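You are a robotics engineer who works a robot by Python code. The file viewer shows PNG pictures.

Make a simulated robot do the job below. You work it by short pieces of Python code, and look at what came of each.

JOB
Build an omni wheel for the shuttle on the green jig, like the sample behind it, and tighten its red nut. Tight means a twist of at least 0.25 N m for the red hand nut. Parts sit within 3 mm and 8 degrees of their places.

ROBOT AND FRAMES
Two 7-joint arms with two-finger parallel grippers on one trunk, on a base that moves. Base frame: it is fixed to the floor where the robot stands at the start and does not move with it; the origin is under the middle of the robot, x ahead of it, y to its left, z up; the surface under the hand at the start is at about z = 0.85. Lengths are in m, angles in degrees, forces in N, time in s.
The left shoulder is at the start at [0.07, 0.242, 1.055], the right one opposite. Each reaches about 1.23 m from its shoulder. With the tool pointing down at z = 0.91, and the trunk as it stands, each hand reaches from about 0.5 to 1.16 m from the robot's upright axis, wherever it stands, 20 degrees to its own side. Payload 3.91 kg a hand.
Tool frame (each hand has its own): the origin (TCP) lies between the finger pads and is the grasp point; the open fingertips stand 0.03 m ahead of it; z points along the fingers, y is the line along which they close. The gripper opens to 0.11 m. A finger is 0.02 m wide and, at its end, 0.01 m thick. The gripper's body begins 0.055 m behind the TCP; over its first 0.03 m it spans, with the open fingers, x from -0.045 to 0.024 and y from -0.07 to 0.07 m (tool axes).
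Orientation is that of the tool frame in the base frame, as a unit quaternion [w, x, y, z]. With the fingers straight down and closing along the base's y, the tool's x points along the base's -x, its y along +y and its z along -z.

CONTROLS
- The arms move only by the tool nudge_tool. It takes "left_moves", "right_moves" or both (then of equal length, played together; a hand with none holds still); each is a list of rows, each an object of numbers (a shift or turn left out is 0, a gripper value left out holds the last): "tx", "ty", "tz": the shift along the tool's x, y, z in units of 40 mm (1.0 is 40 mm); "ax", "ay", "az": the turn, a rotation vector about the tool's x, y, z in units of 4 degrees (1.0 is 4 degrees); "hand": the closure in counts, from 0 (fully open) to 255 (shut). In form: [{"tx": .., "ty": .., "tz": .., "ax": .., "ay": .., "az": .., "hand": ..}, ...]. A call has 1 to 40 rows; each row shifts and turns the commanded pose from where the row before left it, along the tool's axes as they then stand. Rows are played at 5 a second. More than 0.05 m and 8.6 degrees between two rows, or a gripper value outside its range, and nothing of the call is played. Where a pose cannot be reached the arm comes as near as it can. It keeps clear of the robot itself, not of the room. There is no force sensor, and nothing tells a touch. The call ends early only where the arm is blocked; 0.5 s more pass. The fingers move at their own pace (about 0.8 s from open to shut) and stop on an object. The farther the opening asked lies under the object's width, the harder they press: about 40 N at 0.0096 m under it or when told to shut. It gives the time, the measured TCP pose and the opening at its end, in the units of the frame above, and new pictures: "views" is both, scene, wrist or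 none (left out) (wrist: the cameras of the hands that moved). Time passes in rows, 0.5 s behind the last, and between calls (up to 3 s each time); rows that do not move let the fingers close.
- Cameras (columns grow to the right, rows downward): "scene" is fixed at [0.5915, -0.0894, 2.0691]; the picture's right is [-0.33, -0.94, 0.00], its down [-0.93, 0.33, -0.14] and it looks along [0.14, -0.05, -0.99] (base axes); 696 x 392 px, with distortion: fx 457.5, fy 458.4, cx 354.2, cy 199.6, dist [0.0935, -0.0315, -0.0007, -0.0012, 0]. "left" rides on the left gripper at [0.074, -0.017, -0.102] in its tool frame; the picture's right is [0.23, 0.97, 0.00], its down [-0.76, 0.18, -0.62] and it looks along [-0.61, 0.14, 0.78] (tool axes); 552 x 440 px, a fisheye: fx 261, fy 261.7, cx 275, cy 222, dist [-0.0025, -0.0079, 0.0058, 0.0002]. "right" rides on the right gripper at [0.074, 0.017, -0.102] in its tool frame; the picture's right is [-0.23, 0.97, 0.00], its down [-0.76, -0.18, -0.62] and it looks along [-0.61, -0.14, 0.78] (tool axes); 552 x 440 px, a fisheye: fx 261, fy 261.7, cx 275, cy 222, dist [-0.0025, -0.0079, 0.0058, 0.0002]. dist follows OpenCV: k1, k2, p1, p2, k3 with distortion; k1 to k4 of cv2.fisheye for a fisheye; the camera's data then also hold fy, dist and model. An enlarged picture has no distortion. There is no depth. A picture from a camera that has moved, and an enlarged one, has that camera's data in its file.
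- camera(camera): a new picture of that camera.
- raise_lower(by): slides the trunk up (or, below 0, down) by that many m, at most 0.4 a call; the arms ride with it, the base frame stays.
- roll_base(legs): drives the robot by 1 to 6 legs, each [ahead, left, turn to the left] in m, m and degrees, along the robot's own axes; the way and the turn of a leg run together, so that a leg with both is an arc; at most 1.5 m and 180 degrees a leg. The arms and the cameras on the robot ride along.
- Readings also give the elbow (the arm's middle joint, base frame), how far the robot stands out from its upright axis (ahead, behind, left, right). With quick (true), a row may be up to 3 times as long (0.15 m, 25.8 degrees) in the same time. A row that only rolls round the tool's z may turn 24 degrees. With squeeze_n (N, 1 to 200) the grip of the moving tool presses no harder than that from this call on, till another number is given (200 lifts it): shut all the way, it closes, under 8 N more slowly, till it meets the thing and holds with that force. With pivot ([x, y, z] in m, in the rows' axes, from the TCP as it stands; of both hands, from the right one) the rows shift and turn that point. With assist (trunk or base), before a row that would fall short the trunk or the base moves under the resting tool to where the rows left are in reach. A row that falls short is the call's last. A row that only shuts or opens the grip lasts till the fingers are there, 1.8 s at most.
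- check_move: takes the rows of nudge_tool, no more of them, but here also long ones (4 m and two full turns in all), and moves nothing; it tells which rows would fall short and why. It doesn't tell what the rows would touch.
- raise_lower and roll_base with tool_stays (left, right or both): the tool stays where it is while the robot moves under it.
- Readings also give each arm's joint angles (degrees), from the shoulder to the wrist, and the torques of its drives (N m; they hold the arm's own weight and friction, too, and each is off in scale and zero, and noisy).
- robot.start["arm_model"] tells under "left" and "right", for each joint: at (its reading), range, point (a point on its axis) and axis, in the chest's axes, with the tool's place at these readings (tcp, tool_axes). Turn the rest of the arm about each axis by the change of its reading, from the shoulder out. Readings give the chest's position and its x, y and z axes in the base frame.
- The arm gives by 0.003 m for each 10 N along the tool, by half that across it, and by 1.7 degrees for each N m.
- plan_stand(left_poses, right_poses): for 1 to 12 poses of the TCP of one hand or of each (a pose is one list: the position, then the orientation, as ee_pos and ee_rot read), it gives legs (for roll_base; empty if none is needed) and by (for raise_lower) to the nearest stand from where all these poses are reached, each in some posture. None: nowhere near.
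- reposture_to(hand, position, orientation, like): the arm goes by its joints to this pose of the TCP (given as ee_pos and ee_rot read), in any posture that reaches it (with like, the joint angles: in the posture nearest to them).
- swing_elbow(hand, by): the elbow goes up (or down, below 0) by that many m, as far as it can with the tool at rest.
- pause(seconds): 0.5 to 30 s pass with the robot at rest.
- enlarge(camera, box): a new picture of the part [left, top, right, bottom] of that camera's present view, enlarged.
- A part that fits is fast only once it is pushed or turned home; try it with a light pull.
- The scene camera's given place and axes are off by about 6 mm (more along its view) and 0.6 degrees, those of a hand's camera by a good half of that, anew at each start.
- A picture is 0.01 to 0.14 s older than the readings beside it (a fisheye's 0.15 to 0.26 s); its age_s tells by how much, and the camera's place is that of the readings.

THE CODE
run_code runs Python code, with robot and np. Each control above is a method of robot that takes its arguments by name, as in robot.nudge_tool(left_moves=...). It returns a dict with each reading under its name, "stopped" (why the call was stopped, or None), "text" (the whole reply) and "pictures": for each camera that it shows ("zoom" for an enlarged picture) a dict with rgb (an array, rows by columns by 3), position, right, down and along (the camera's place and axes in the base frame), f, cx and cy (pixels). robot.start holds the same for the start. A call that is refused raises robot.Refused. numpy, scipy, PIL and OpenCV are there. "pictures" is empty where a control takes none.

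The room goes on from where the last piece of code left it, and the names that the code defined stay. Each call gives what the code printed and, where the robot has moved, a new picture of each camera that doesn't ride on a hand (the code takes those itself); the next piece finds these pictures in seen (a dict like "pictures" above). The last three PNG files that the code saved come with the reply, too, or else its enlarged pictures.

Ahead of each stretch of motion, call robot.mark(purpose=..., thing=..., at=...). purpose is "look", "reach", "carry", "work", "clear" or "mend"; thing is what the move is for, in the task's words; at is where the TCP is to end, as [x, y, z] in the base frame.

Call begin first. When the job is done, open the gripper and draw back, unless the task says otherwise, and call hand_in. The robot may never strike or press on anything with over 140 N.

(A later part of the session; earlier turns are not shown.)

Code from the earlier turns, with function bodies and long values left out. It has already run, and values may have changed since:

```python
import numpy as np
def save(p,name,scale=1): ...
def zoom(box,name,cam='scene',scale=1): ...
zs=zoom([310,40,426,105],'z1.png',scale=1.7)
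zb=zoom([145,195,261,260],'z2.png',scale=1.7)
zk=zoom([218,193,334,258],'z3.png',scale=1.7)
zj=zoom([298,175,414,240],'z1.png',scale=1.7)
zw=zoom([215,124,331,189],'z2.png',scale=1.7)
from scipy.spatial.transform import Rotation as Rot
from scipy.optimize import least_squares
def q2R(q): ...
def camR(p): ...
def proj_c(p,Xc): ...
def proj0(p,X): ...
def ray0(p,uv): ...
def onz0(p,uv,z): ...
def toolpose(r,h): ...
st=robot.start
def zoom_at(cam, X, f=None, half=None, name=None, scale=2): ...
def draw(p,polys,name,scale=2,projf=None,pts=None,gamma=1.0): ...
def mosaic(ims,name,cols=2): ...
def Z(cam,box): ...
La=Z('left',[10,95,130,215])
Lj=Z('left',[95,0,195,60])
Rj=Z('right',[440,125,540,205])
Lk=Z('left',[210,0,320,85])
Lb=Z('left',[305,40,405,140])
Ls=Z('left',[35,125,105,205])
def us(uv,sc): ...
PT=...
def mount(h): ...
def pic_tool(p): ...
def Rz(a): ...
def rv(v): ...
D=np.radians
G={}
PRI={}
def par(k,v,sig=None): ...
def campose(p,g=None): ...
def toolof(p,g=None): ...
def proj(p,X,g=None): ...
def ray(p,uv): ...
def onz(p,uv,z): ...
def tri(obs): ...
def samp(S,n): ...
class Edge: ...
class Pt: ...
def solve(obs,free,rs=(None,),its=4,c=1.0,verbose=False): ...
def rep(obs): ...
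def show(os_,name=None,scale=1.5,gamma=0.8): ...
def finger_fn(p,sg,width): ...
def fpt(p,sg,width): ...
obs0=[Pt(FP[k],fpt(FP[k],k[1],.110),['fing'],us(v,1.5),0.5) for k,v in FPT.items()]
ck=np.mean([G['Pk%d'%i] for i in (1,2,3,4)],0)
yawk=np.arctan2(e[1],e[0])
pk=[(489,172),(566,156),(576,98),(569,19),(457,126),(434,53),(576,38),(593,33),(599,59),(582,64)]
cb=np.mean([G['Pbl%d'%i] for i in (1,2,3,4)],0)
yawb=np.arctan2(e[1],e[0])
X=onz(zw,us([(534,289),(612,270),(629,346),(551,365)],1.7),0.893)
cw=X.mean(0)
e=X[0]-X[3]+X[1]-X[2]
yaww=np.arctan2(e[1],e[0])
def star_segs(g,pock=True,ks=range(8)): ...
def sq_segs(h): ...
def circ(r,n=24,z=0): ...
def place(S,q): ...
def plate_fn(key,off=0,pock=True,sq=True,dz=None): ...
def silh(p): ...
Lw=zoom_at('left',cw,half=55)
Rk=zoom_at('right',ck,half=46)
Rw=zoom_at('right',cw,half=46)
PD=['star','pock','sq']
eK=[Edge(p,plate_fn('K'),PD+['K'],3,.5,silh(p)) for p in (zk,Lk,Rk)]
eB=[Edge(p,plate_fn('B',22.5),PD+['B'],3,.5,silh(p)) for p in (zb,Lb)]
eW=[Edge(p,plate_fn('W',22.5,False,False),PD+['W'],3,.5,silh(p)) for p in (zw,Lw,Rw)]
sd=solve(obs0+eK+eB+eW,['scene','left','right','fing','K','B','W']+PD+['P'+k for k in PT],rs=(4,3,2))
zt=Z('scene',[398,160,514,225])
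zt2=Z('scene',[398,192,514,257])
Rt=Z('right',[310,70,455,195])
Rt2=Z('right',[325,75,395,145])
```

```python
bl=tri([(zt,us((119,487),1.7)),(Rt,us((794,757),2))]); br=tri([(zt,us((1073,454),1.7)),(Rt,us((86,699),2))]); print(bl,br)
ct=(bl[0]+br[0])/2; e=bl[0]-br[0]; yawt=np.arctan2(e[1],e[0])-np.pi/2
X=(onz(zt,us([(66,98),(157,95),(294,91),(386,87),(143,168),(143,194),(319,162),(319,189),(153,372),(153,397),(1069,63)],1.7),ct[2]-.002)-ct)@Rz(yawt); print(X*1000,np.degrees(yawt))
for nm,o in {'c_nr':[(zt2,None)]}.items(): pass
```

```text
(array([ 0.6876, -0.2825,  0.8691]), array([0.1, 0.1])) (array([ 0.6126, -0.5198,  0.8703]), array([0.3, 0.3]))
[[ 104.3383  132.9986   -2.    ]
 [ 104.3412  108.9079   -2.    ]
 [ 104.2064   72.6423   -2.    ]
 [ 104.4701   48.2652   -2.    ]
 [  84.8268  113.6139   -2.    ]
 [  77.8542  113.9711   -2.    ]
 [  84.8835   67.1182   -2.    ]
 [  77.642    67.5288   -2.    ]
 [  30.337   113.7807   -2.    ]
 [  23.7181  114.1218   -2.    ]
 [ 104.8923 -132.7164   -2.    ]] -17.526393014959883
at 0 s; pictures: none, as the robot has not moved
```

```python
par('T',[*ct[:2],ct[2]-.002,yawt]); par('tg',[.0542,.0605,.0180,.1045,.133,.0034,.0233])
def tray_fn(g):
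    px,py,hc,L,Wd,w,pl_=g['tg']; S=[]
    for j in range(4):
        y=(1.5-j)*py
        for sg in (1,-1):
            for x0,x1 in ((-L,-1.5*px-.014),(-1.5*px+.014,-.5*px-.014),(-.5*px+.014,.5*px-.014),(.5*px+.014,1.5*px-.014),(1.5*px+.014,L)):
                S.append([[x0,y+sg*hc,0],[x1,y+sg*hc,0]][::sg])
            for i in range(4):
                x=(i-1.5)*px; S.append([[x-w,y+sg*pl_,0],[x+w,y+sg*pl_,0]][::sg])
    for j in range(5):
        y0=min((2.5-j)*py-hc,Wd); y1=max((1.5-j)*py+hc,-Wd)
        S.append([[L,y1,0],[L,y0,0]]); S.append([[-L,y0,0],[-L,y1,0]])
    for sg in (1,-1):
        for x0 in (-1,-.5,0,.5): S.append([[(x0+.5)*L,sg*Wd,0],[x0*L,sg*Wd,0]][::sg])
    return place(np.array(S),g['T'])
par('rol',[.0130,.0108,.0168]); par('pin',[.0025,.022]); par('rz',[-.003])
def roller_sil(c,a,cam,g,ends=True,frac=0.88):
    r0,r1,hl=g['rol']; ss=np.linspace(-hl*frac,hl*frac,7); r=r0-(r0-r1)*(ss/hl)**2; dr=-2*(r0-r1)*ss/hl**2
    v=cam-c; va=v@a; e1=v-va*a; d=np.linalg.norm(e1); e1=e1/d; e2=np.cross(a,e1)
    cs=np.clip((r+dr*(va-ss))/d,-1,1); sn=np.sqrt(1-cs*cs); S=[]
    for sg in (1,-1):
        C=c+ss[:,None]*a+r[:,None]*(cs[:,None]*e1+sg*sn[:,None]*e2); S.append(np.stack([C[:-1],C[1:]],1))
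    if ends:
        for sg in (1,-1):
            if (va-sg*hl)*sg<0:   # the end that faces away: its rim is an outline
                A=D(np.array([-60,-40,-20,0,20,40,60.])); C=c+sg*hl*a+r1*(np.cos(A)[:,None]*e1+np.sin(A)[:,None]*e2)
                S.append(np.stack([C[:-1],C[1:]],1))
            else:
                A=D(np.array([120,140,160,180,200,220,240.])); C=c+sg*hl*a+r1*(np.cos(A)[:,None]*e1+np.sin(A)[:,None]*e2)
                S.append(np.stack([C[:-1],C[1:]],1))
    return np.concatenate(S)
def tray_roller(i,j,g=None):
    g=g or G; px,py=g['tg'][:2]
    return place(np.array([[(i-1.5)*px,(1.5-j)*py,g['rz'][0]]]),g['T'])[0], Rz(g['T'][3])[:,1]
def trol_fn(p):
    def fn(g):
        cam=campose(p,g)[1]
        return np.concatenate([roller_sil(*tray_roller(i,j,g),cam,g) for i in range(4) for j in range(4)])
    return fn
def above(P,uv,T): return P[:,2]>G['T'][2]+G['rz'][0]-.0075
def rmask(P,uv,T):
    T=T/np.linalg.norm(T,axis=1)[:,None]; along=np.abs(T@Rz(G['T'][3])[:,1])>.7
    return along|(P[:,2]>G['T'][2]+.001)
eT=[Edge(p,tray_fn,['T','tg'],3,.5,silh(p)) for p in (zt,zt2,Rt,Rt2,La)]
eR=[Edge(p,trol_fn(p),['T','tg','rol','rz'],1,.35,rmask,thr=6) for p in (zt,zt2,Rt,Rt2,La)]
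solve(eT+eR,['T','tg','rol','rz'],rs=(6,4,3))
# jig
par('J',[.7400,-.1500,.893,D(-17.5)]); par('jg',[.010,.052,.029,.0745,.005])  # half square, height of its corner, collar radius, stud height, stud radius
def jig_fn(p):
    def fn(g):
        h,H,rc,Hs,rs_=g['jg']; S=[circ(rc,24),sq_segs(h)+[0,0,H],circ(rs_,12,Hs)]
        S.append(np.array([[[a*h,b*h,.005],[a*h,b*h,H-.003]] for a in (1,-1) for b in (1,-1)]))
        return place(np.concatenate(S),g['J'])
    return fn
def jmask(p):
    def m(P,uv,T):
        R,t=campose(p); J=G['J']; h,H,rc,Hs,rs_=G['jg']
        v=t-P; v/=np.linalg.norm(v,axis=1)[:,None]; n=np.c_[T[:,1],-T[:,0],0*T[:,0]]
        ok=np.ones(len(P),bool); Pl=(P-J[:3])@Rz(J[3]); vl=v@Rz(J[3])
        for d in np.linspace(.002,.12,60):
            Q=Pl+d*vl; ok&=~((np.abs(Q[:,:2]).max(1)<h-.0002)&(Q[:,2]<H+.001)); ok&=~((np.hypot(Q[:,0],Q[:,1])<rs_)&(Q[:,2]<Hs))
        return ok&(((n*v).sum(1)<0)|(np.abs(Pl[:,2]-H)<1e-4)|(np.abs(T[:,2])>1e-6))
    return m
eJ=[Edge(p,jig_fn(p),['J','jg'],3,.4,jmask(p)) for p in (zj,Lj,Rj)]
solve(eJ,['J','jg'],rs=(6,4,3))
ALL=obs0+eK+eB+eW+eT+eR+eJ
FREE=['scene','left','right','fing','K','B','W','T','tg','rol','rz','J','jg']+PD
sd=solve(ALL,FREE+['P'+k for k in PT],rs=(3,2),its=3)
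for k in FREE: print(k,G[k]*1000,sd[k]*1000)
rep(eT+eR+eJ); print(np.degrees([G[k][3] for k in 'KBWTJ']))
mosaic([show([eT[0],eR[0]],None,1.3),show([eT[3],eR[3]],None,1.3),show(eJ[1],None,1.3),show(eJ[2],None,1.3)],'z1.png')
```

```text
scene [ 8.5106  0.0509 -8.6082  2.3995 -3.7864  1.0323] [1.8553 1.9719 1.1287 1.7429 1.4693 0.8013]
left [-2.8603 -0.9576  6.0868 -4.5854  0.4863  2.6662] [0.2546 0.3352 0.9952 1.4537 1.3258 0.7562]
right [ 0.836  -2.0413 -0.8486 -2.5847 -1.0944 -4.1894] [0.2061 0.3579 1.0374 1.543  0.8356 0.8405]
fing [ 9.7766 29.9657  0.2054] [0.108  0.2973 0.3549]
K [761.9557  69.7405 878.3845 -94.168 ] [0.6884 0.3773 1.2318 1.2272]
B [817.4002 247.072  893.4107 -93.885 ] [0.7233 0.4787 1.2463 1.2262]
W [939.1224  14.1618 874.5689 -94.3364] [0.7904 0.4297 1.2554 1.4759]
T [ 651.4875 -400.7418  866.1743 -304.1241] [0.7219 0.3838 1.3851 1.057 ]
tg [ 54.3407  60.2751  17.8296 104.509  132.8268 467.9356  22.0397] [   0.1       0.1061    0.3493    0.3161    0.5972 1000.        0.3638]
rol [13.173 11.369 16.956] [0.0917 0.2167 0.3841]
rz [-1.9102] [0.5733]
J [ 740.309  -149.7851  892.5958 -314.4964] [ 0.6602  0.4042  1.2994 21.1859]
jg [ 9.8838 51.6742 29.1183 75.1667  4.0919] [0.1622 0.8552 0.2089 0.785  0.2424]
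star [44.294   9.9999 60.3048 17.8327 81.4042] [0.108  0.2025 0.4242 0.0659 0.1246]
pock [70.3556  3.4179 23.3094] [0.114  0.0783 0.0991]
sq [10.2517] [0.1649]
[(68, 0.13), (56, 0.14), (89, 0.16), (30, 0.19), (38, 0.18), (216, 0.27), (193, 0.22), (244, 0.22), (86, 0.23), (85, 0.24), (81, 0.45), (66, 0.43), (58, 0.3)]
[ -5.3954  -5.3792  -5.4051 -17.425  -18.0193]
at 0 s; pictures: z1.png
```

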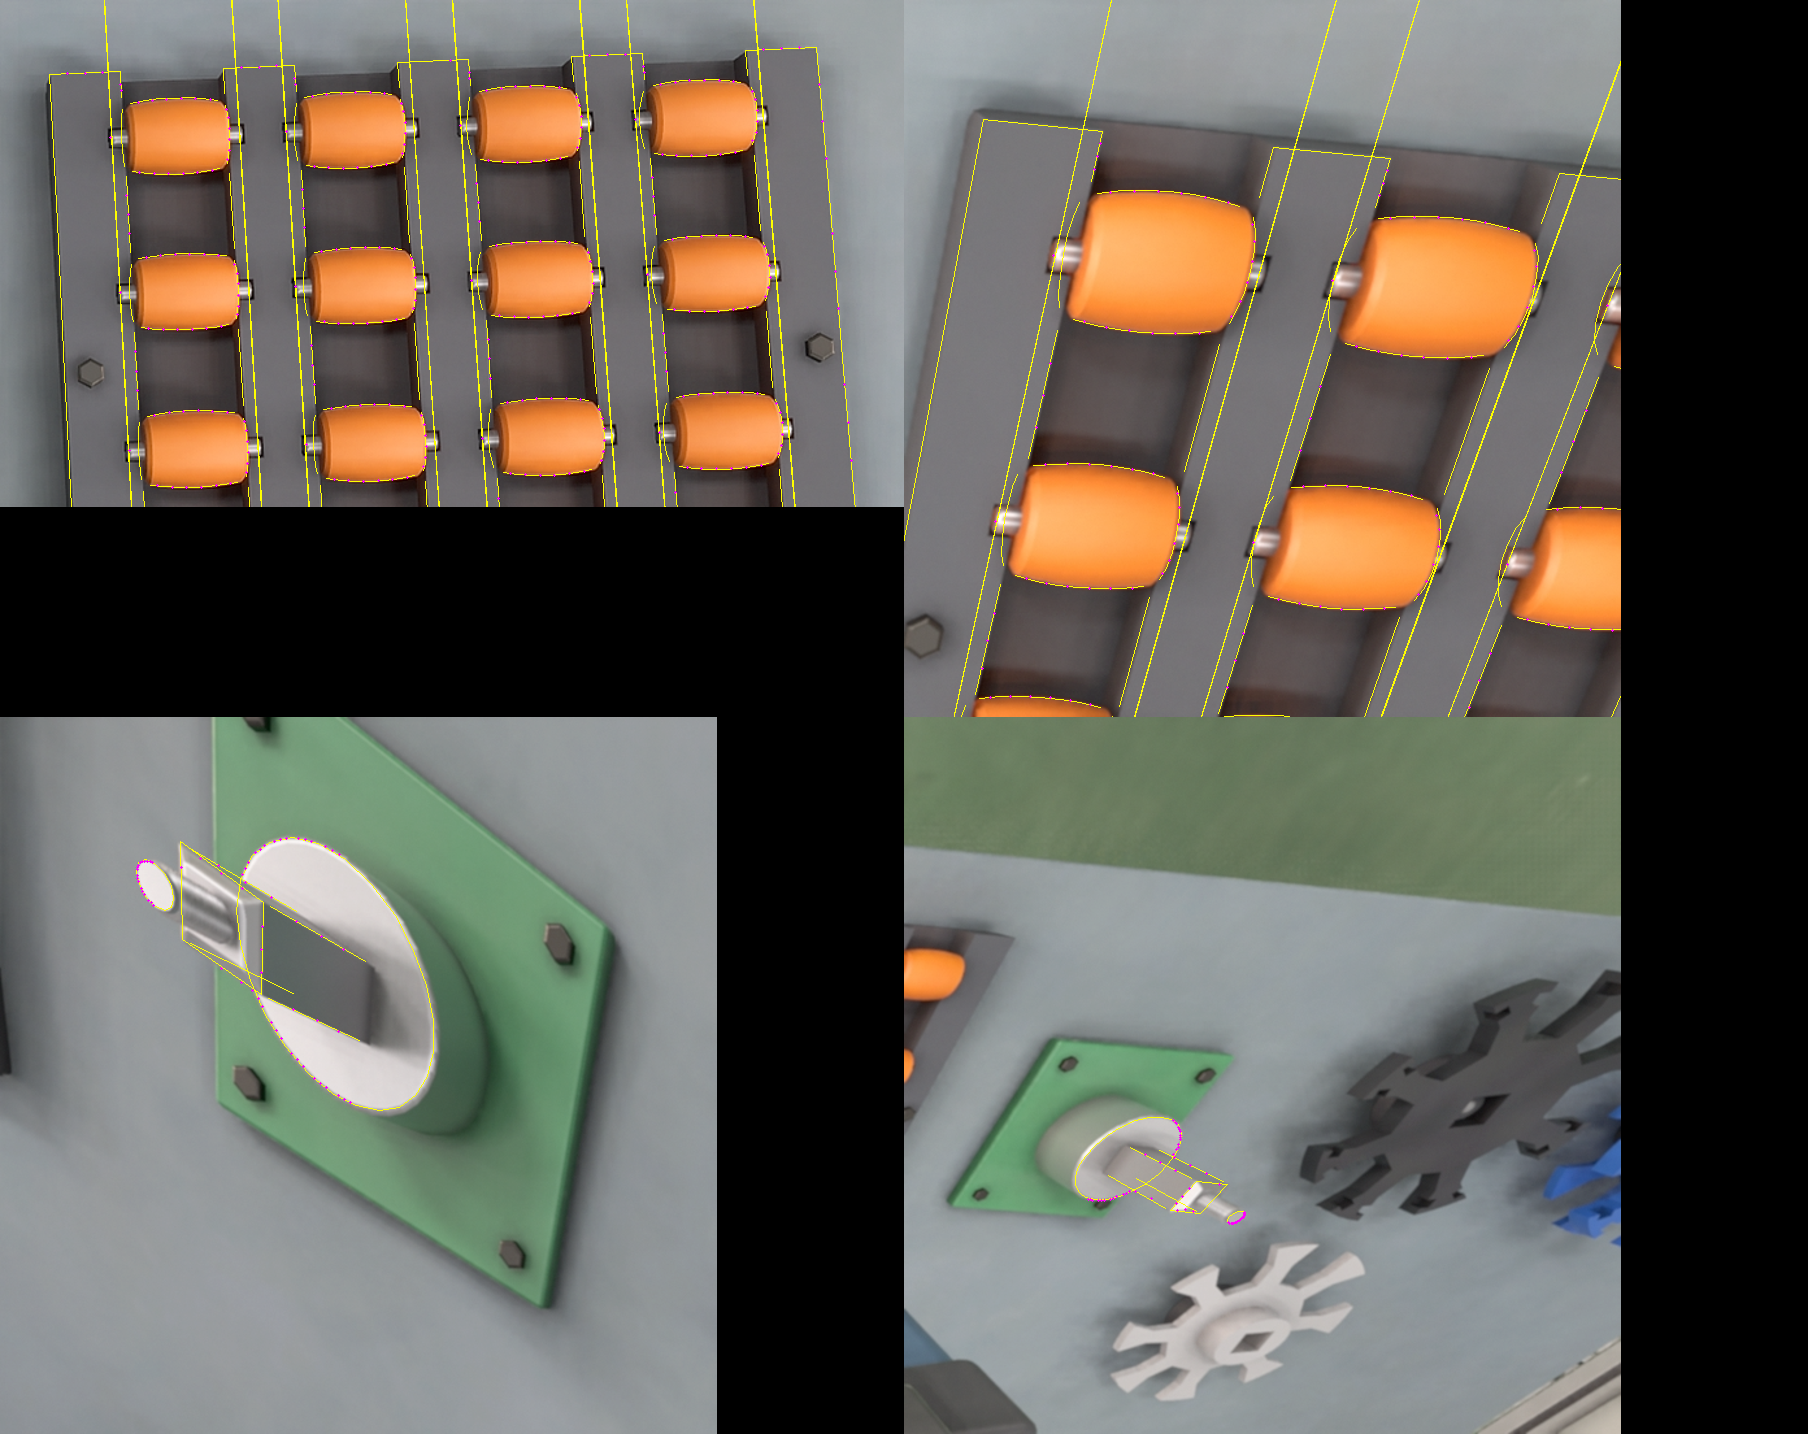

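```python
G['tg'][5]=.0034; G['tg'][6]=.0233
PRI['tg']=(G['tg'].copy(),np.array([1,1,1,1,1,1e-5,1e-5]))
R0=np.diag([-1.,1,-1])
def Ryaw(y): return Rz(D(y))@R0
def yaw_of(R): M=R@R0.T; return np.degrees(np.arctan2(M[1,0],M[0,0]))
def cnt(w): return int(round(255*(1-w/0.110)))
CMD={'left':dict(p=np.array([0.8513,0.1129,1.2282]),yaw=0.0,tilt=np.zeros(2),hand=0),'right':dict(p=np.array([0.5190,-0.5870,1.2140]),yaw=0.0,tilt=np.zeros(2),hand=0)}
LY=0.046/8.2
def plan(h,wps,acc=0.022,start=None):
    # wps: dicts with p, yaw, v (m a row), r (corner radius), hand (set as the leg begins), tilt (deg about base x,y)
    c=start or CMD[h]; K=[np.r_[c['p'],c['yaw']*LY,c['tilt']*LY]]; V=[];Hd=[];Rr=[]; hd=c['hand']
    for w in wps:
        k=K[-1].copy()
        if 'p' in w: k[:3]=w['p']
        if 'z' in w: k[2]=w['z']
        if 'yaw' in w: k[3]=w['yaw']*LY
        if 'tilt' in w: k[4:]=np.array(w['tilt'])*LY
        hd=w.get('hand',hd); K.append(k); V.append(w.get('v',0.046)); Hd.append(hd); Rr.append(w.get('r',0.0))
    nrm=lambda d: np.maximum(np.linalg.norm(d[...,:3],axis=-1),np.linalg.norm(d[...,3:],axis=-1))
    pts=[K[0]];sg=[0]; n=len(V); stop=set()
    for i in range(n):
        L=nrm(K[i+1]-K[i]); r=0
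        if i<n-1: L2=nrm(K[i+2]-K[i+1]); r=Rr[i]
        a=pts[-1]; r1=min(r,nrm(K[i+1]-a)); b=K[i+1]+(K[i]-K[i+1])*r1/max(L,1e-9)
        m=max(2,int(nrm(b-a)/0.0005))
        for u in np.linspace(0,1,m+1)[1:]: pts.append(a+(b-a)*u); sg.append(i)
        if r>0:
            r2=min(r,L2*(0.5 if (i<n-2 and Rr[i+1]>0) else 1)); e=K[i+1]+(K[i+2]-K[i+1])*r2/max(L2,1e-9)
            for u in np.linspace(0,1,61)[1:]: pts.append((1-u)**2*b+2*u*(1-u)*K[i+1]+u*u*e); sg.append(i if u<.5 else i+1)
    pts=np.array(pts); sg=np.array(sg); ds=nrm(np.diff(pts,axis=0))+1e-9
    v=np.array([V[i] for i in sg]); v[0]=min(v[0],.002); v[-1]=min(v[-1],.002)
    for i in range(1,len(v)): v[i]=min(v[i],np.sqrt(v[i-1]**2+2*acc*ds[i-1]))
    for i in range(len(v)-2,-1,-1): v[i]=min(v[i],np.sqrt(v[i+1]**2+2*acc*ds[i]))
    T=np.r_[0,np.cumsum(ds/(0.5*(v[1:]+v[:-1])))]; N=max(1,int(np.ceil(T[-1]-1e-6))); tt=np.arange(1,N+1)*T[-1]/N
    X=np.stack([np.interp(tt,T,pts[:,j]) for j in range(6)],1); hs=[Hd[sg[min(np.searchsorted(T,t-0.5*T[-1]/N),len(sg)-1)]] for t in tt]; hs[-1]=Hd[-1]
    return [dict(p=x[:3],yaw=x[3]/LY,tilt=x[4:]/LY,hand=hh) for x,hh in zip(X,hs)]
def Rof(c): return rv(D(np.r_[c['tilt'],0]))@Ryaw(c['yaw'])
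def rows_of(h,seq):
    c=CMD[h]; rows=[]
    for q in seq:
        R=Rof(c); d=R.T@(q['p']-c['p'])/0.04; a=np.degrees(Rot.from_matrix(R.T@Rof(q)).as_rotvec())/4
        rows.append(dict(tx=float(d[0]),ty=float(d[1]),tz=float(d[2]),ax=float(a[0]),ay=float(a[1]),az=float(a[2]),hand=int(q['hand']))); c=q
    return rows
LOG=[]; NP=[0]; LAST={}
def report(h,r):
    R,t=toolpose(r,h); c=CMD[h]; er=np.degrees(Rot.from_matrix(R@Rof(c).T).as_rotvec())
    print(h,'t=%.1f'%r['t'],'pos',t,'err mm',(t-c['p'])*1000,'rot err',er.round(2),'w',r[h+'_grip_width'],'stopped',r['stopped'])
    if h in r['pictures']:
        p=r['pictures'][h]; p['cam']=h; Rp,tp=pic_tool(p); LAST[h]=p
        print('   by picture: err mm',(tp-c['p'])*1000,'rot err',np.degrees(Rot.from_matrix(Rp@Rof(c).T).as_rotvec()).round(2))
    print('   q',r[h+'_joint angles'],'tau',r[h+'_joint torques'],'base',r['robot x, y, heading'],'chest',r['chest position'])
def play(h,seq,quiet=False,**kw):
    rows=rows_of(h,seq); r=robot.nudge_tool(**{h+'_moves':rows},views=kw.pop('views','wrist'),**kw)
    CMD[h]=dict(seq[-1]); CMD[h]['p']=np.array(CMD[h]['p']); LOG.append((h,dict(CMD[h]),r)); NP[0]+=1; LAST['r']=r
    if not quiet or r['stopped']: print(len(rows),'rows'); report(h,r)
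    if r['stopped']: print(r['text'])
    return r
def go(h,wps,acc=0.022,**kw): return play(h,plan(h,wps,acc),**kw)
def hold(c,n=1,**kw): return [{**c,**kw} for _ in range(n)]
def chk(h,poses):
    seq=[dict(p=np.array(p),yaw=y,tilt=np.zeros(2),hand=0) for p,y in poses]
    return robot.check_move(**{h+'_moves':rows_of(h,seq)})['text']
J=G['J']; K_=G['K']
print(chk('left',[([*K_[:2],.897],-5.4),([*K_[:2],1.01],-5.4),([*J[:2],1.01],-17.4),([*J[:2],.92],-17.4),([*J[:2],1.03],-17.4),([*G['B'][:2],1.0],17.1),([*G['B'][:2],.91],17.1),([*J[:2],1.02],5.1),([*G['W'][:2],.91],-5.4)]))
c0=tray_roller(0,0)[0]; c1=tray_roller(3,3)[0]
print(chk('right',[([*c0[:2],.95],72.6),([*c0[:2],.888],72.6),([*c1[:2],.888],72.6),([.7,-.2,.95],-17.4),([.78,-.1,.92],72.6),([.78,-.1,.92],140.1),([.68,-.15,.92],140.1),([.98,-.658,.89],0)]))
print(robot.plan_stand(right_poses=[[.981,-.658,.885,0,0,1,0]])['text'])
```

```text
every row is in reach
right hand would fall short: row 5, 6, 8 (row 5: joint 1, 2 at its end (1 is at the shoulder); short by 0.006 m and 3.0 degrees; another posture of the arm reaches the last pose; with assist the robot looks for a place from which the rows are in reach)
legs: [[0.15, -0.075, 0.0]]
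by: 0.0
at 0 s; pictures: scene
```

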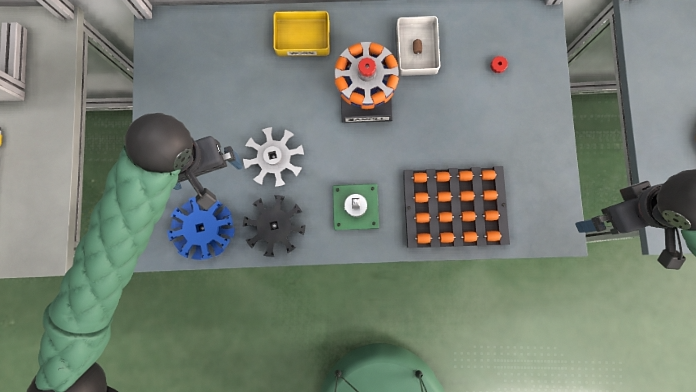

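```python
AM=robot.start['arm_model']; CH=(np.array(st['chest axes']).T,np.array(st['chest position']))
def fk(h,q,ch=None):
    ch=ch or CH; m=AM[h]; R=np.eye(3); t=np.zeros(3); P=[];A=[]
    for i in range(7):
        a=np.array(m['axis'][i]); a=a/np.linalg.norm(a); p=np.array(m['point'][i])
        P.append(ch[0]@(R@p+t)+ch[1]); A.append(ch[0]@R@a)
        Ri=rv(a*D(q[i]-m['at'][i])); t=R@(p-Ri@p)+t; R=R@Ri
    return ch[0]@R@np.array(m['tool_axes']).T, ch[0]@(R@np.array(m['tcp'])+t)+ch[1], np.array(P),np.array(A)
def ik(h,p,yaw,q0,elz=None,w=1e-3):
    rg=np.array(AM[h]['range']); Rt_=Ryaw(yaw)
    def f(q):
        R,t,P,A=fk(h,q); r=[(t-p)*10,Rot.from_matrix(R@Rt_.T).as_rotvec()*2,w*D(q-q0)]
        if elz is not None: r.append([(P[3][2]-elz)*1])
        return np.concatenate(r)
    s_=least_squares(f,np.clip(q0,rg[:,0]+.01,rg[:,1]-.01),bounds=(rg[:,0],rg[:,1])); R,t,P,A=fk(h,s_.x)
    return s_.x,np.linalg.norm(t-p),P[3]
for h in ('left','right'):
    R,t,P,A=fk(h,st[h+'_joint angles']); print(h,t,np.degrees(Rot.from_matrix(R@R0.T).as_rotvec()),P[3])
for nm,p,y in (('tray',[.65,-.40,.89],72.6),('wheel far',[.81,-.15,.92],72.6),('wheel left',[.76,-.08,.92],-17.4),('wheel near',[.67,-.13,.92],72.6),('nut',[.981,-.658,.885],-20),('jig top',[.74,-.15,1.0],0)):
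    for elz in (1.05,1.12,1.2,1.28):
        q,e,el=ik('right',np.array(p),y,np.array([90,50,-70,80,90,-90,50.]) if 0 else np.array([90,50,-60,80,100,-90,0.]),elz)
        print(nm,elz,q.round(0),round(e,4),el.round(2))
print(chk('right',[([.981,-.658,1.0],0),([.981,-.658,.885],0)]))
```

```text
left [0.8412 0.1163 1.2354] [-0.0477 -0.4415  0.0072] [0.5457 0.4558 1.2041]
right [ 0.5089 -0.5823  1.22  ] [-0.1125 -0.3249  0.0817] [ 0.0696 -0.7523  1.2382]
tray 1.05 [ 88.  71. -84. 118.  91. -93. -25.] 0.0 [ 0.28 -0.74  1.05]
tray 1.12 [ 110.   70. -111.  118.   95.  -85.  -26.] 0.0 [ 0.28 -0.74  1.12]
tray 1.2 [ 130.   64. -136.  118.  101.  -75.  -27.] 0.0 [ 0.28 -0.72  1.2 ]
tray 1.28 [ 138.   60. -147.  118.  105.  -69.  -29.] 0.0002 [ 0.29 -0.7   1.25]
wheel far 1.05 [ 89.  39. -82.  97.  90. -97. -15.] 0.0 [ 0.52 -0.55  1.05]
wheel far 1.12 [ 99.  39. -96.  97.  97. -88. -15.] 0.0 [ 0.51 -0.55  1.12]
wheel far 1.2 [ 110.   36. -112.   97.  105.  -79.  -17.] 0.0 [ 0.5  -0.53  1.2 ]
wheel far 1.28 [ 121.   31. -128.   97.  115.  -68.  -21.] 0.0 [ 0.49 -0.5   1.28]
wheel left 1.05 [ 89.  35. -82. 102.  90. -97.  85.] 0.0 [ 0.53 -0.52  1.05]
wheel left 1.12 [ 98.  35. -95. 102.  97. -88.  84.] 0.0 [ 0.53 -0.52  1.12]
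wheel left 1.2 [ 109.   33. -109.  102.  104.  -79.   82.] 0.0 [ 0.52 -0.51  1.2 ]
wheel left 1.28 [ 120.   29. -124.  102.  113.  -68.   79.] 0.0 [ 0.5  -0.48  1.28]
wheel near 1.05 [ 89.  44. -82. 116.  92. -97.  -0.] 0.0 [ 0.48 -0.59  1.05]
wheel near 1.12 [ 99.  44. -95. 116.  97. -88.  -1.] 0.0 [ 0.48 -0.59  1.12]
wheel near 1.2 [ 112.   42. -110.  116.  102.  -79.   -3.] 0.0 [ 0.47 -0.58  1.2 ]
wheel near 1.28 [ 123.   38. -124.  116.  109.  -69.   -5.] 0.0 [ 0.46 -0.55  1.28]
nut 1.05 [ 89.  44. -83.  40.  85. -93.  16.] 0.0 [ 0.49 -0.59  1.05]
nut 1.12 [ 101.   42. -118.   40.  111.  -83.   15.] 0.0 [ 0.49 -0.58  1.12]
nut 1.2 [ 109.   37. -147.   41.  136.  -76.   10.] 0.0003 [ 0.5  -0.55  1.17]
nut 1.28 [ 109.   37. -147.   41.  135.  -75.   10.] 0.0012 [ 0.5  -0.55  1.17]
jig top 1.05 [  88.   41.  -72.  105.   93. -106.   65.] 0.0 [ 0.5  -0.57  1.05]
jig top 1.12 [ 98.  42. -86. 105.  99. -97.  64.] 0.0 [ 0.49 -0.58  1.12]
jig top 1.2 [ 111.   42. -102.  105.  105.  -88.   62.] 0.0 [ 0.47 -0.57  1.2 ]
jig top 1.28 [ 123.   38. -118.  105.  113.  -78.   59.] 0.0 [ 0.45 -0.55  1.28]
right hand would fall short: row 2 (row 2: joint 1, 2 at its end (1 is at the shoulder); short by 0.019 m and 0.0 degrees; another posture of the arm reaches the last pose; with assist the robot looks for a place from which the rows are in reach)
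at 0 s; pictures: scene
```

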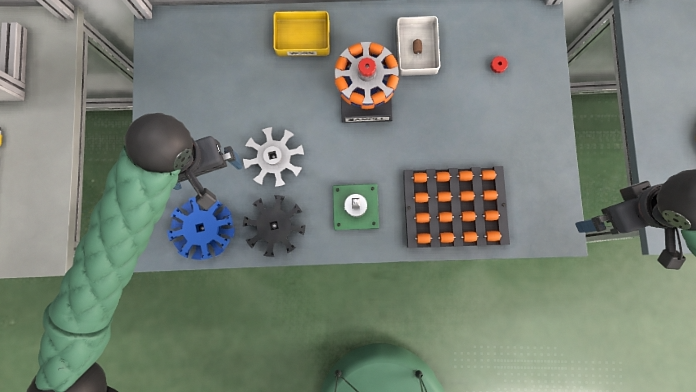

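```python
K_=G['K'].copy()
robot.mark(purpose='reach',thing='black bottom plate of the omni wheel',at=[float(K_[0]),float(K_[1]),0.897])
r=go('left',[dict(p=[K_[0],K_[1],1.0],yaw=-5.4,r=.05),dict(z=.935)])
save(r['pictures']['left'],'z1.png',2)
```

```text
9 rows
left t=3.0 pos [0.7613 0.0713 0.9358] err mm [-0.6557  1.5595  0.8   ] rot err [0.23 0.1  0.36] w 0.1101 stopped None
   by picture: err mm [-2.8182  1.9062  1.0035] rot err [ 0.35 -0.11  0.29]
   q [98.0, 35.0, -91.8, 102.9, 96.6, -91.1, 62.8] tau [62.81, -2.37, 14.48, 0.72, 0.25, -0.13, -0.09] base [0.0015, -0.0024, -0.0] chest [0.0072, -0.0036, 1.0526]
at 3 s; pictures: scene, z1.png
```

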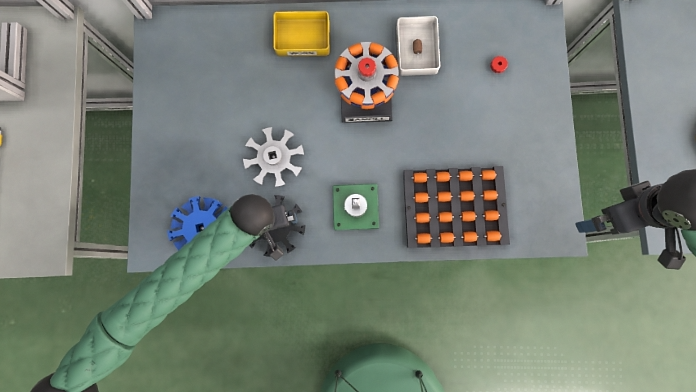

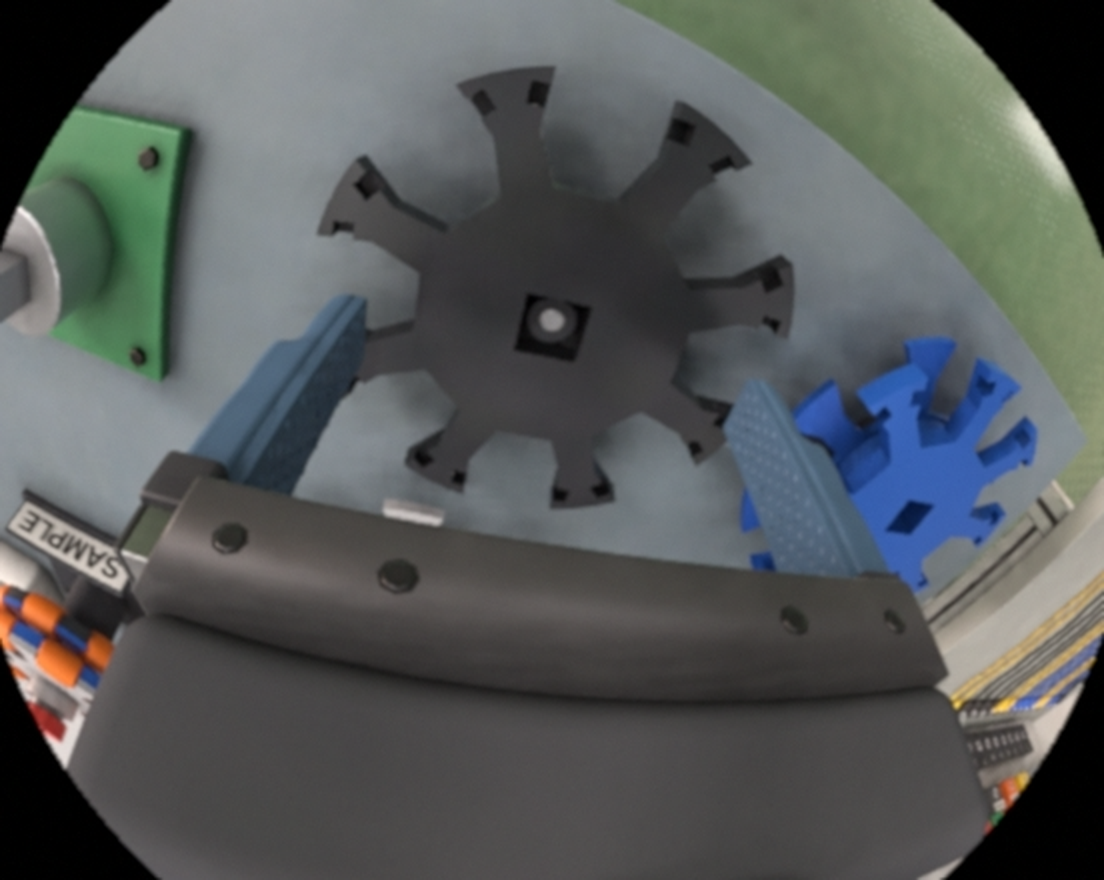

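```python
PSIG=[.0012]*3+[D(.15)]*3
def newpose(name): par(name,np.zeros(6),PSIG); return name
def tag(p,name):
    p['pose']=name; return p
newpose('L0'); newpose('R0')
for o in ALL:
    if o.p['cam']=='left': o.p['pose']='L0'; o.deps.add('L0')
    if o.p['cam']=='right': o.p['pose']='R0'; o.deps.add('R0')
newpose('L1')
L1k=tag(Z('left',[150,20,405,265]),'L1'); L1j=tag(Z('left',[0,50,100,200]),'L1'); L1b=tag(Z('left',[385,160,525,300]),'L1'); L1s=tag(Z('left',[5,280,85,370]),'L1')
for p in (L1k,L1j,L1b,L1s): print(p['f'],p['cx'],p['cy'])
def occl(p,width,base=None):
    # drop points hidden by the fingers or the gripper's body
    def m(P,uv,T):
        R,t=toolof(p); c=(campose(p)[1]-t)@R; Q=(P-t)@R; ok=np.ones(len(P),bool)
        for u in np.linspace(0.0,1,120):
            X=Q+(c-Q)*u; ay=np.abs(X[:,1])-width/2
            th=np.where(X[:,2]>0.012,.012,.021)
            ok&=~((np.abs(X[:,0])<.012)&(X[:,2]<.032)&(X[:,2]>-.06)&(ay>-.0015)&(ay<th))
            ok&=~((X[:,2]<-.053)&(X[:,0]<.026)&(np.abs(X[:,1])<.072))
        return ok&(base(P,uv,T) if base else True)
    return m
e1=[Edge(L1k,plate_fn('K'),PD+['K'],3,.5,occl(L1k,.11,silh(L1k))),Edge(L1b,plate_fn('B',22.5),PD+['B'],3,.5,occl(L1b,.11,silh(L1b))),Edge(L1j,jig_fn(L1j),['J','jg'],3,.3,jmask(L1j))]
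solve(e1,['L1'],rs=(8,5,3))
ALL+=e1; FREE+=['L0','R0','L1']
sd=solve(ALL,FREE+['P'+k for k in PT],rs=(3,2),its=3)
for k in FREE: print(k,G[k]*1000,sd[k]*1000)
def verr(p):
    R,t=toolof(p); c=CMD[p['cam']]
    return (t-c['p']),np.degrees(Rot.from_matrix(R@Rof(c).T).as_rotvec())
print('true-cmd',verr(L1k)[0]*1000,verr(L1k)[1]); rep(e1)
mosaic([show(e1[0],None,1.6),show(e1[1],None,1.6),show(e1[2],None,1.6),draw(L1s,[],None,1.6)],'z1.png')
```

```text
395.0 269.0 459.1
270.0 578.9 578.9
519.2 -233.2 248.9
295.9 634.2 -82.6
scene [ 8.1683  0.0197 -7.8279  1.7087 -3.636   0.8503] [1.9677 2.0385 1.987  1.7007 1.5274 1.5432]
left [-2.7537 -0.652   5.9835 -2.651  -0.0819  1.74  ] [0.3544 0.3931 0.9986 1.9879 2.0044 1.6065]
right [ 0.6928 -1.7879 -1.014  -1.0525 -0.1056 -5.103 ] [0.4359 0.4643 1.0437 2.4949 2.3939 1.8046]
fing [ 9.7804 29.9703  0.2608] [0.1081 0.2973 0.3553]
K [760.8955  69.7207 880.5403 -94.069 ] [0.9722 0.8444 1.4378 1.7329]
B [816.1651 246.5605 895.6377 -93.5477] [1.111  1.0852 1.4499 1.7744]
W [937.6571  14.3169 876.5182 -94.2171] [1.1406 0.8731 1.4762 1.9896]
T [ 650.8108 -399.6666  867.8006 -303.9148] [1.0159 0.9005 1.4921 1.686 ]
tg [ 54.2195  60.1742  17.7248 104.2971 132.663    3.4     23.3001] [0.1328 0.1356 0.1108 0.3357 0.4055 0.01   0.01  ]
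rol [13.1484 11.3332 16.9801] [0.0933 0.2065 0.2233]
rz [-1.8084] [0.5001]
J [ 739.3979 -149.2899  894.4026 -311.8573] [ 0.9228  0.7526  1.4843 19.9773]
jg [ 9.892  51.6437 29.0423 75.0342  4.0933] [0.1551 0.816  0.2042 0.7429 0.2457]
star [44.159  10.0034 60.1745 17.8248 81.1712] [0.1255 0.1848 0.3982 0.0658 0.1849]
pock [70.1648  3.4051 23.2344] [0.1654 0.0697 0.0947]
sq [10.2204] [0.1435]
L0 [-0.8873 -0.2167  0.7218  1.8053 -1.0882 -0.1131] [0.8529 0.8476 0.8094 1.7674 1.9836 1.5997]
R0 [ 0.1392  1.0603  0.6221  0.3156 -0.573  -1.1457] [1.0347 1.0991 0.9373 2.1607 2.2574 1.9968]
L1 [ 1.0248 -0.1617 -1.5713 -1.9167  0.6169  1.6582] [0.8077 0.8183 0.8563 1.8085 2.037  1.6249]
true-cmd [-1.7934  1.7445 -0.5678] [ 0.2374 -0.0693  0.3864]
[(223, 0.19), (123, 0.2), (19, 0.44)]
at 3 s; pictures: z1.png
```

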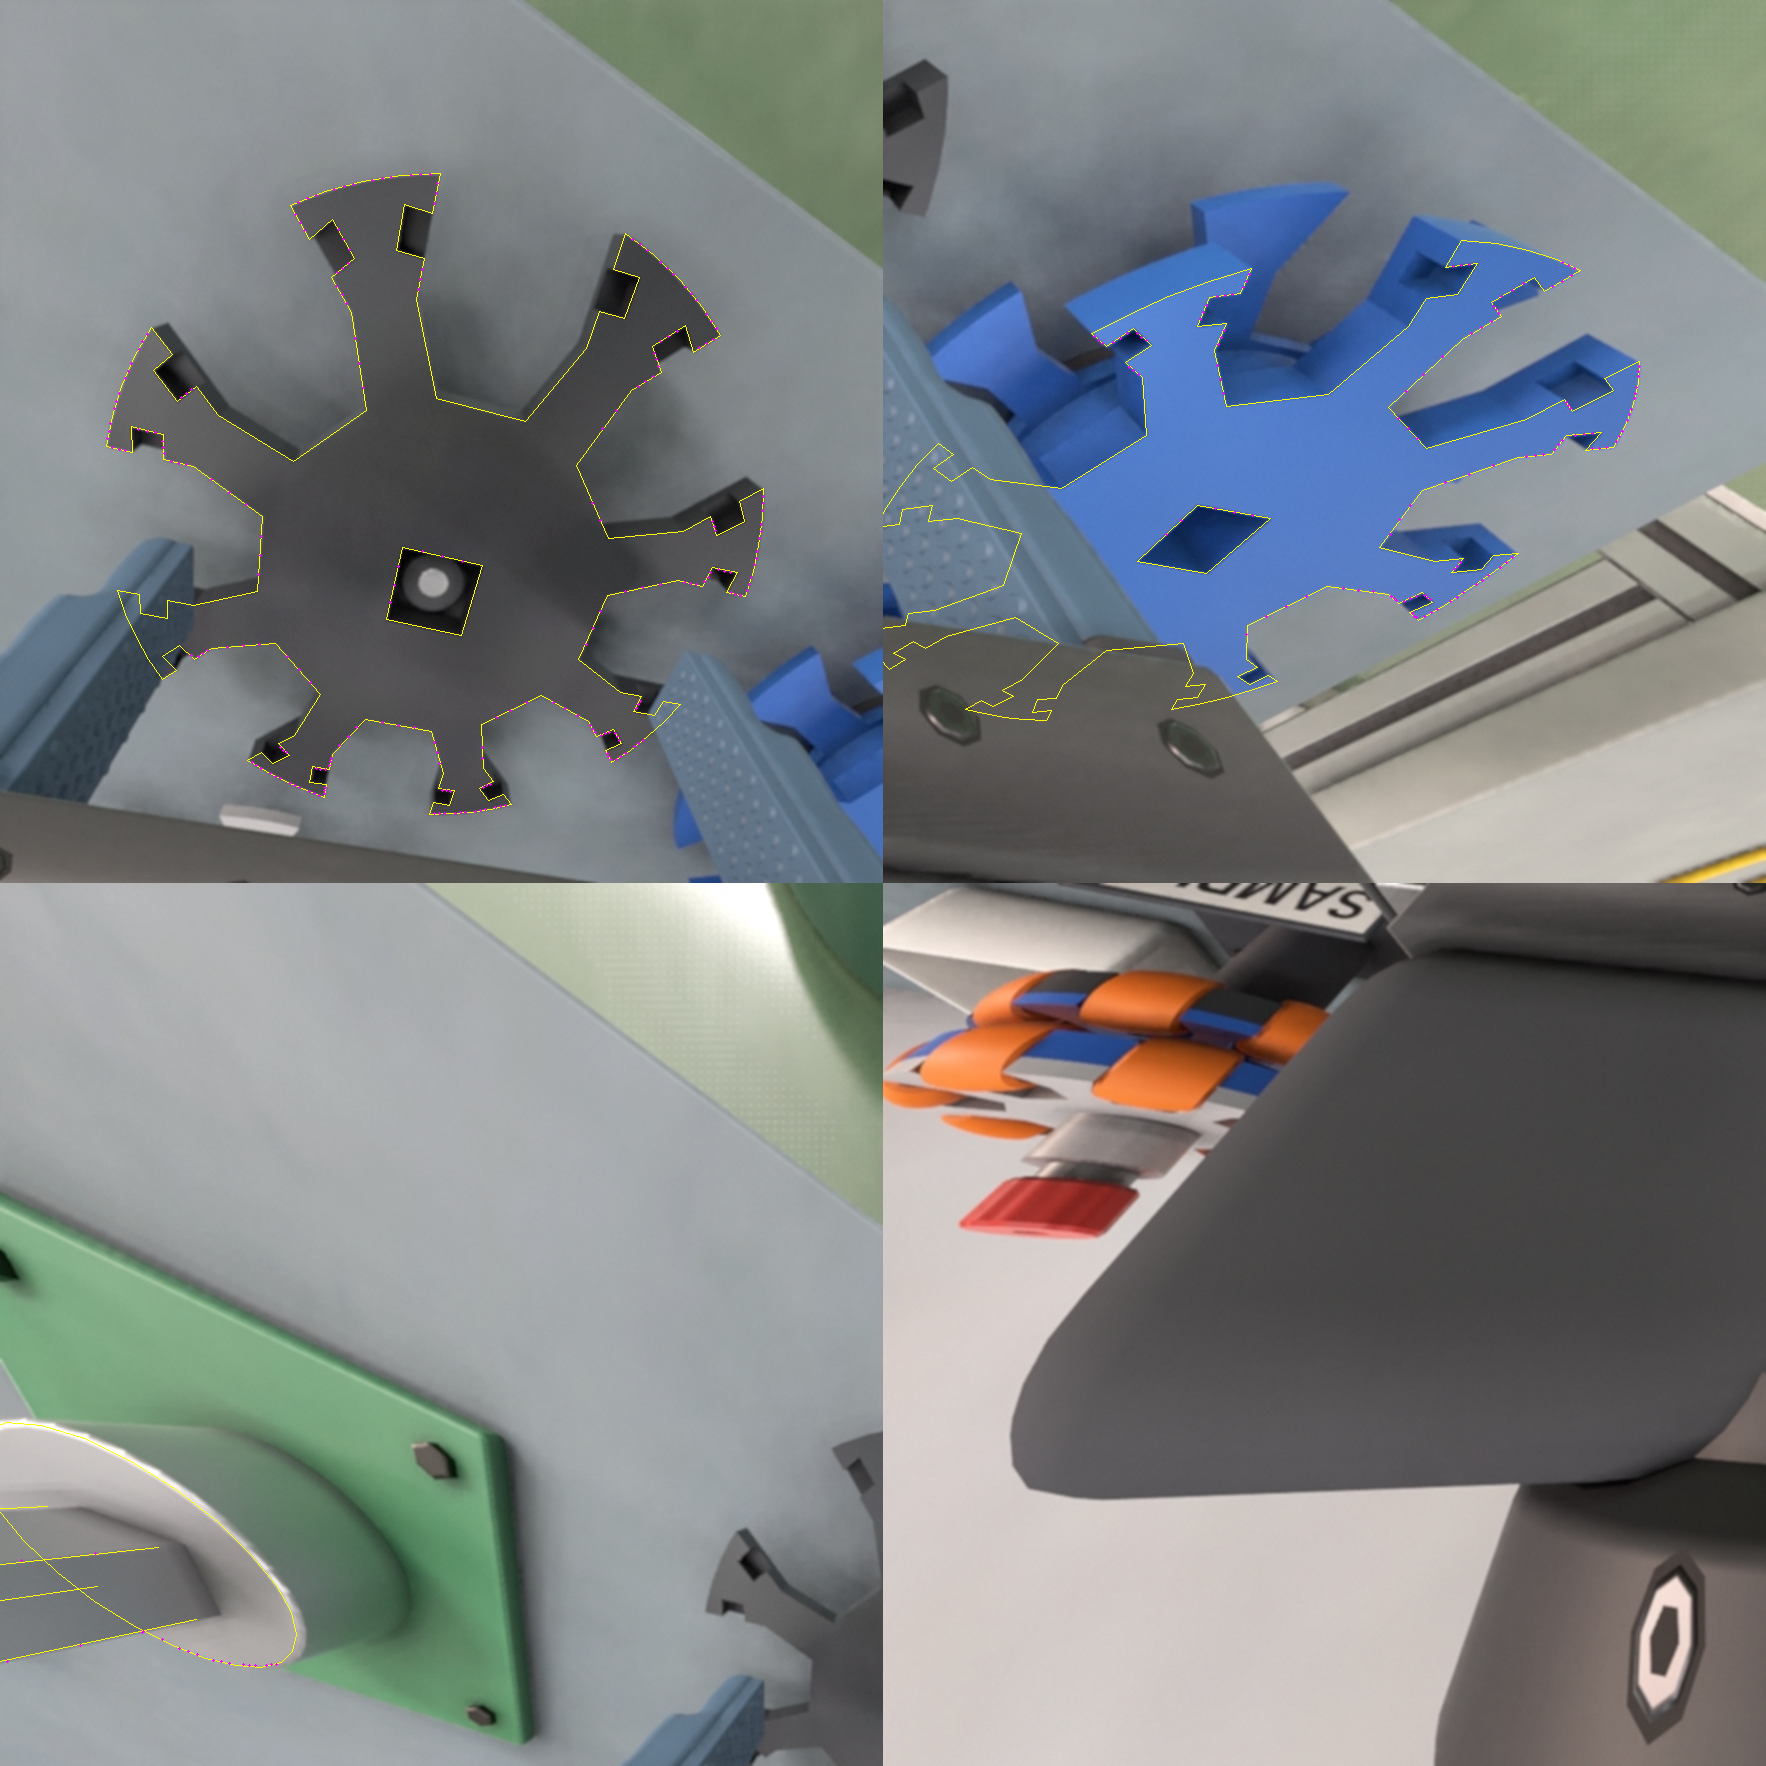

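```python
def zfit(p,uv,X):
    # height at which the pixel's ray passes closest to the vertical through X
    t,d=ray(p,uv); d=d[0]; u=((X[:2]-t[:2])@d[:2])/(d[:2]@d[:2]); Q=t+u*d; return Q[2],np.linalg.norm(Q[:2]-X[:2])
def depth(p,top,bot,z,sc):
    X=onz(p,us(top,sc),z)[0]; a,e=zfit(p,us(bot,sc),X); return round((z-a)*1000,2),round(e*1000,2)
zB=G['B'][2]; zK=G['K'][2]
print('blue thick',depth(L1b,(1640-883,362),(1589-883,335),zB,1.6),depth(L1b,(1251-883,269),(1215-883,243),zB,1.6))
print('blue pocket',depth(L1b,(1573-883,411),(1537-883,390),zB,1.6),depth(L1b,(1608-883,379),(1574-883,362),zB,1.6))
print('black thick',depth(L1k,(152,328),(168,323),zK,1.6),depth(L1k,(763,490),(745,478),zK,1.6),depth(L1k,(248,760),(255,738),zK,1.6))
# blue lower star, white boss
par('Bd',[-.019]); par('Wt',[.004]); par('Kt',[.008])
eBl=[Edge(p,plate_fn('B',0,False,False,lambda g:g['Bd'][0]),PD+['B','Bd'],3,.5,(lambda P,uv,T,p=p:silh(p)(P,uv,T)&(np.linalg.norm(P[:,:2]-G['B'][:2],axis=1)>.065))) for p in (zb,Lb)]
solve(eBl,['Bd'],rs=(4,3,2)); print('blue lower star top',G['Bd'])
def boss_fn(key):
    def fn(g): return place(np.concatenate([circ(g['Wb'][1],24),sq_segs(g['sq'][0])[:,::-1]])+[0,0,g['Wb'][0]],g[key])
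    return fn
eWb=[Edge(p,boss_fn('W'),['W','Wb','sq'],3,.5) for p in (zw,Lw,Rw)]
solve(eWb,['Wb'],rs=(4,3,2)); print('white boss',G['Wb']); rep(eWb)
par('S',[1.0440,-.288,.955,D(-17.4)])
eS=[Edge(p,plate_fn('S',22.5,False,False),PD+['S'],3,.5,silh(p)) for p in (zs,Ls)]
Xs=tri([(zs,us((535,637),1.7)),(Ls,us((437,345),2))]); print(Xs); G['S'][2]=Xs[0][2]; G['S'][:2]=G['Psnut'][:2]
solve(eS,['S'],rs=(6,4,2)); print('sample',G['S'],np.degrees(G['S'][3]),'nut top above white',G['Psnut'][2]-G['S'][2]); rep(eS)
print({k:G['P'+k] for k in ('nut','b_fl','b_nr')})
mosaic([show(eWb[2],None,1.5),show(eS[1],None,1.5)],'z1.png')
```

```text
blue thick (np.float64(9.95), np.float64(0.18)) (np.float64(10.08), np.float64(0.03))
blue pocket (np.float64(7.56), np.float64(0.28)) (np.float64(6.48), np.float64(0.44))
black thick (np.float64(9.85), np.float64(0.12)) (np.float64(10.02), np.float64(0.32)) (np.float64(10.93), np.float64(0.12))
blue lower star top [-0.0205]
white boss [0.0161 0.0243]
[(84, 0.12), (84, 0.12), (72, 0.22)]
(array([ 0.9538, -0.2457,  0.9896]), array([5.8, 5.8]))
sample [ 1.0422 -0.2868  0.9886 -0.2978] -17.060536498820987 nut top above white 0.009517558160243467
[(44, 0.9), (30, 0.71)]
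{'nut': array([ 0.9794, -0.653 ,  0.8699]), 'b_fl': array([ 0.7986, -0.1186,  0.8603]), 'b_nr': array([ 0.6805, -0.18  ,  0.8608])}
at 3 s; pictures: z1.png
```

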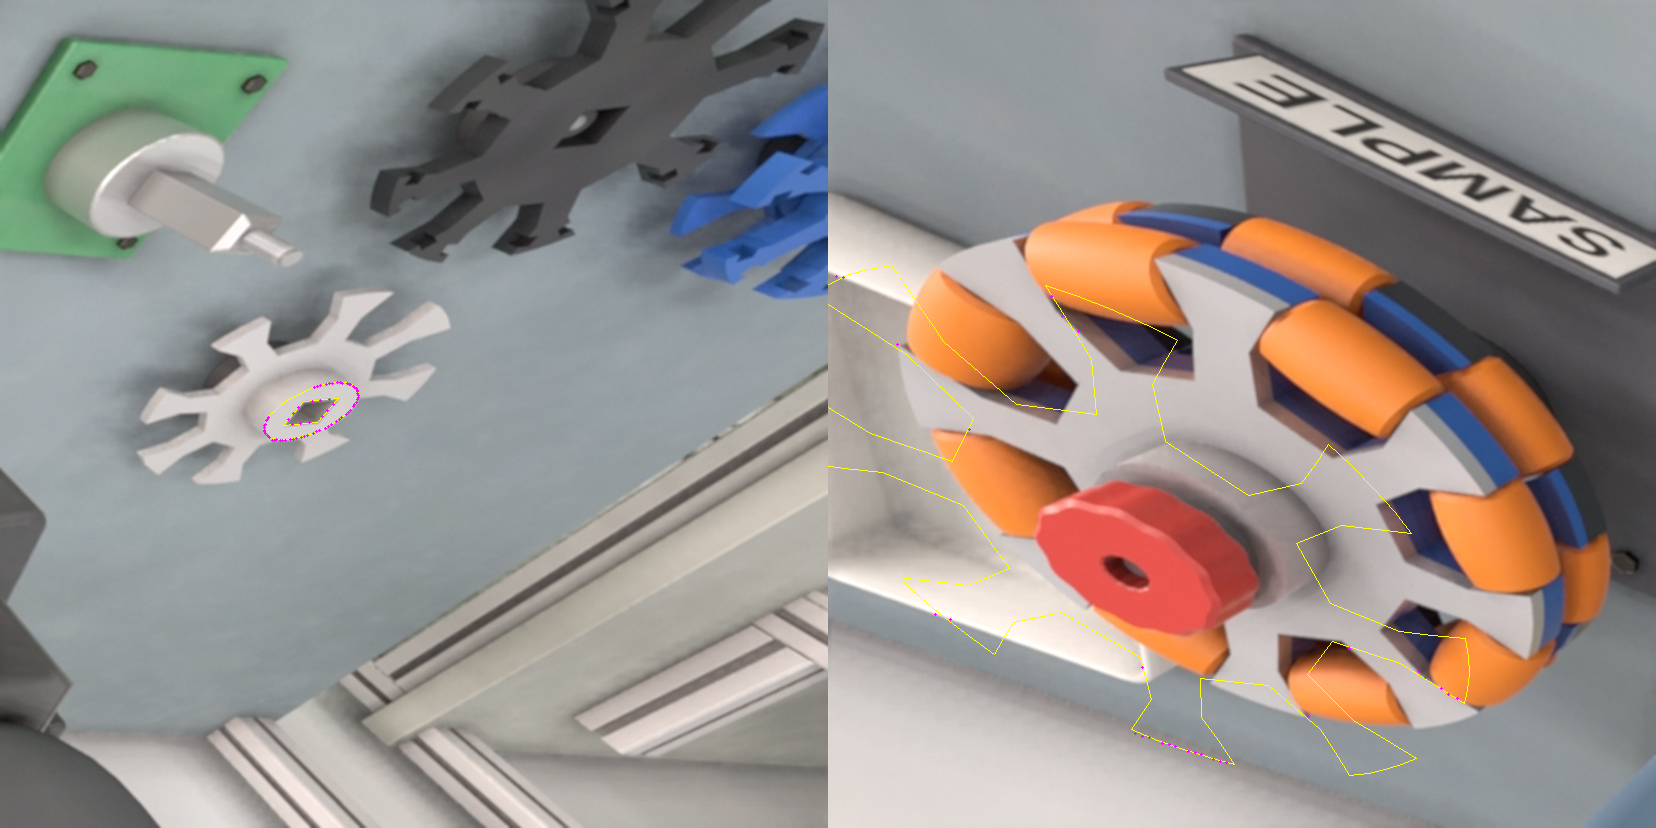

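```python
G['S'][:]=[1.0425,-.2868,.958,D(-17.4)]
solve(eS,['S'],rs=(10,6,4,2)); print('sample',G['S'],np.degrees(G['S'][3]),'nut top above white',G['Psnut'][2]-G['S'][2]); rep(eS)
ep,er=verr(L1k); K_=G['K'].copy()
tgt=np.array([K_[0],K_[1],K_[2]-.010-.002+.03])-ep; yw=np.degrees(K_[3])-er[2]
seq=plan('left',[dict(p=[tgt[0],tgt[1],.920],yaw=yw,v=.02,r=.005,hand=cnt(.104)),dict(p=tgt,v=.015)])
seq+=hold(seq[-1],1,hand=255)
r=play('left',seq,squeeze_n=30)
newpose('L2'); L2k=tag(Z('left',[130,20,425,285]),'L2'); L2j=tag(Z('left',[0,60,100,220]),'L2')
par('Kh',[*K_,0,0]); PRI['Kh']=(G['Kh'].copy(),np.array([.002,.002,.0005,.02,.005,.005]))
e2=[Edge(L2k,plate_fn('Kh'),PD+['Kh'],3,.5,occl(L2k,r['left_grip_width'],silh(L2k)))]
solve(e2,['L2','Kh'],rs=(8,5,3,2)); rep(e2); print(G['Kh']-np.r_[K_,0,0],verr(L2k))
def inhand(p,key):
    R,t=toolof(p); q=G[key]; Rq=Rz(q[3]) if len(q)==4 else rv([q[4],q[5],0])@Rz(q[3])
    return R.T@(q[:3]-t), np.degrees(Rot.from_matrix(R0@R.T@Rq).as_rotvec())
print('in hand',inhand(L2k,'Kh'))
show(e2[0],'z1.png',1.8)
```

```text
sample [ 1.0431 -0.2865  0.9597 -0.3037] -17.399156010546946 nut top above white 0.03846473070410006
[(144, 0.18), (132, 0.32)]
4 rows
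left t=4.9 pos [0.7612 0.0708 0.9005] err mm [-1.489   2.8238  1.3919] rot err [-0.11  0.01  0.05] w 0.088 stopped None
   by picture: err mm [-1.7241  2.1603  2.822 ] rot err [-0.26 -0.06  0.03]
   q [95.7, 35.1, -92.9, 103.2, 94.4, -88.8, 62.2] tau [62.45, -0.66, 14.5, -0.28, -0.14, -0.22, 0.01] base [0.0015, -0.0024, -0.0] chest [0.0087, -0.0037, 1.0554]
[(142, 0.14)]
[ 0.0006  0.0002  0.     -0.0073  0.0004  0.0006] (array([-0.0019,  0.0021,  0.0027]), array([-0.2667, -0.0642,  0.041 ]))
in hand (array([-0.0007,  0.0001,  0.0212]), array([ 0.2759,  0.1276, -0.07  ]))
at 5 s; pictures: scene, z1.png
```

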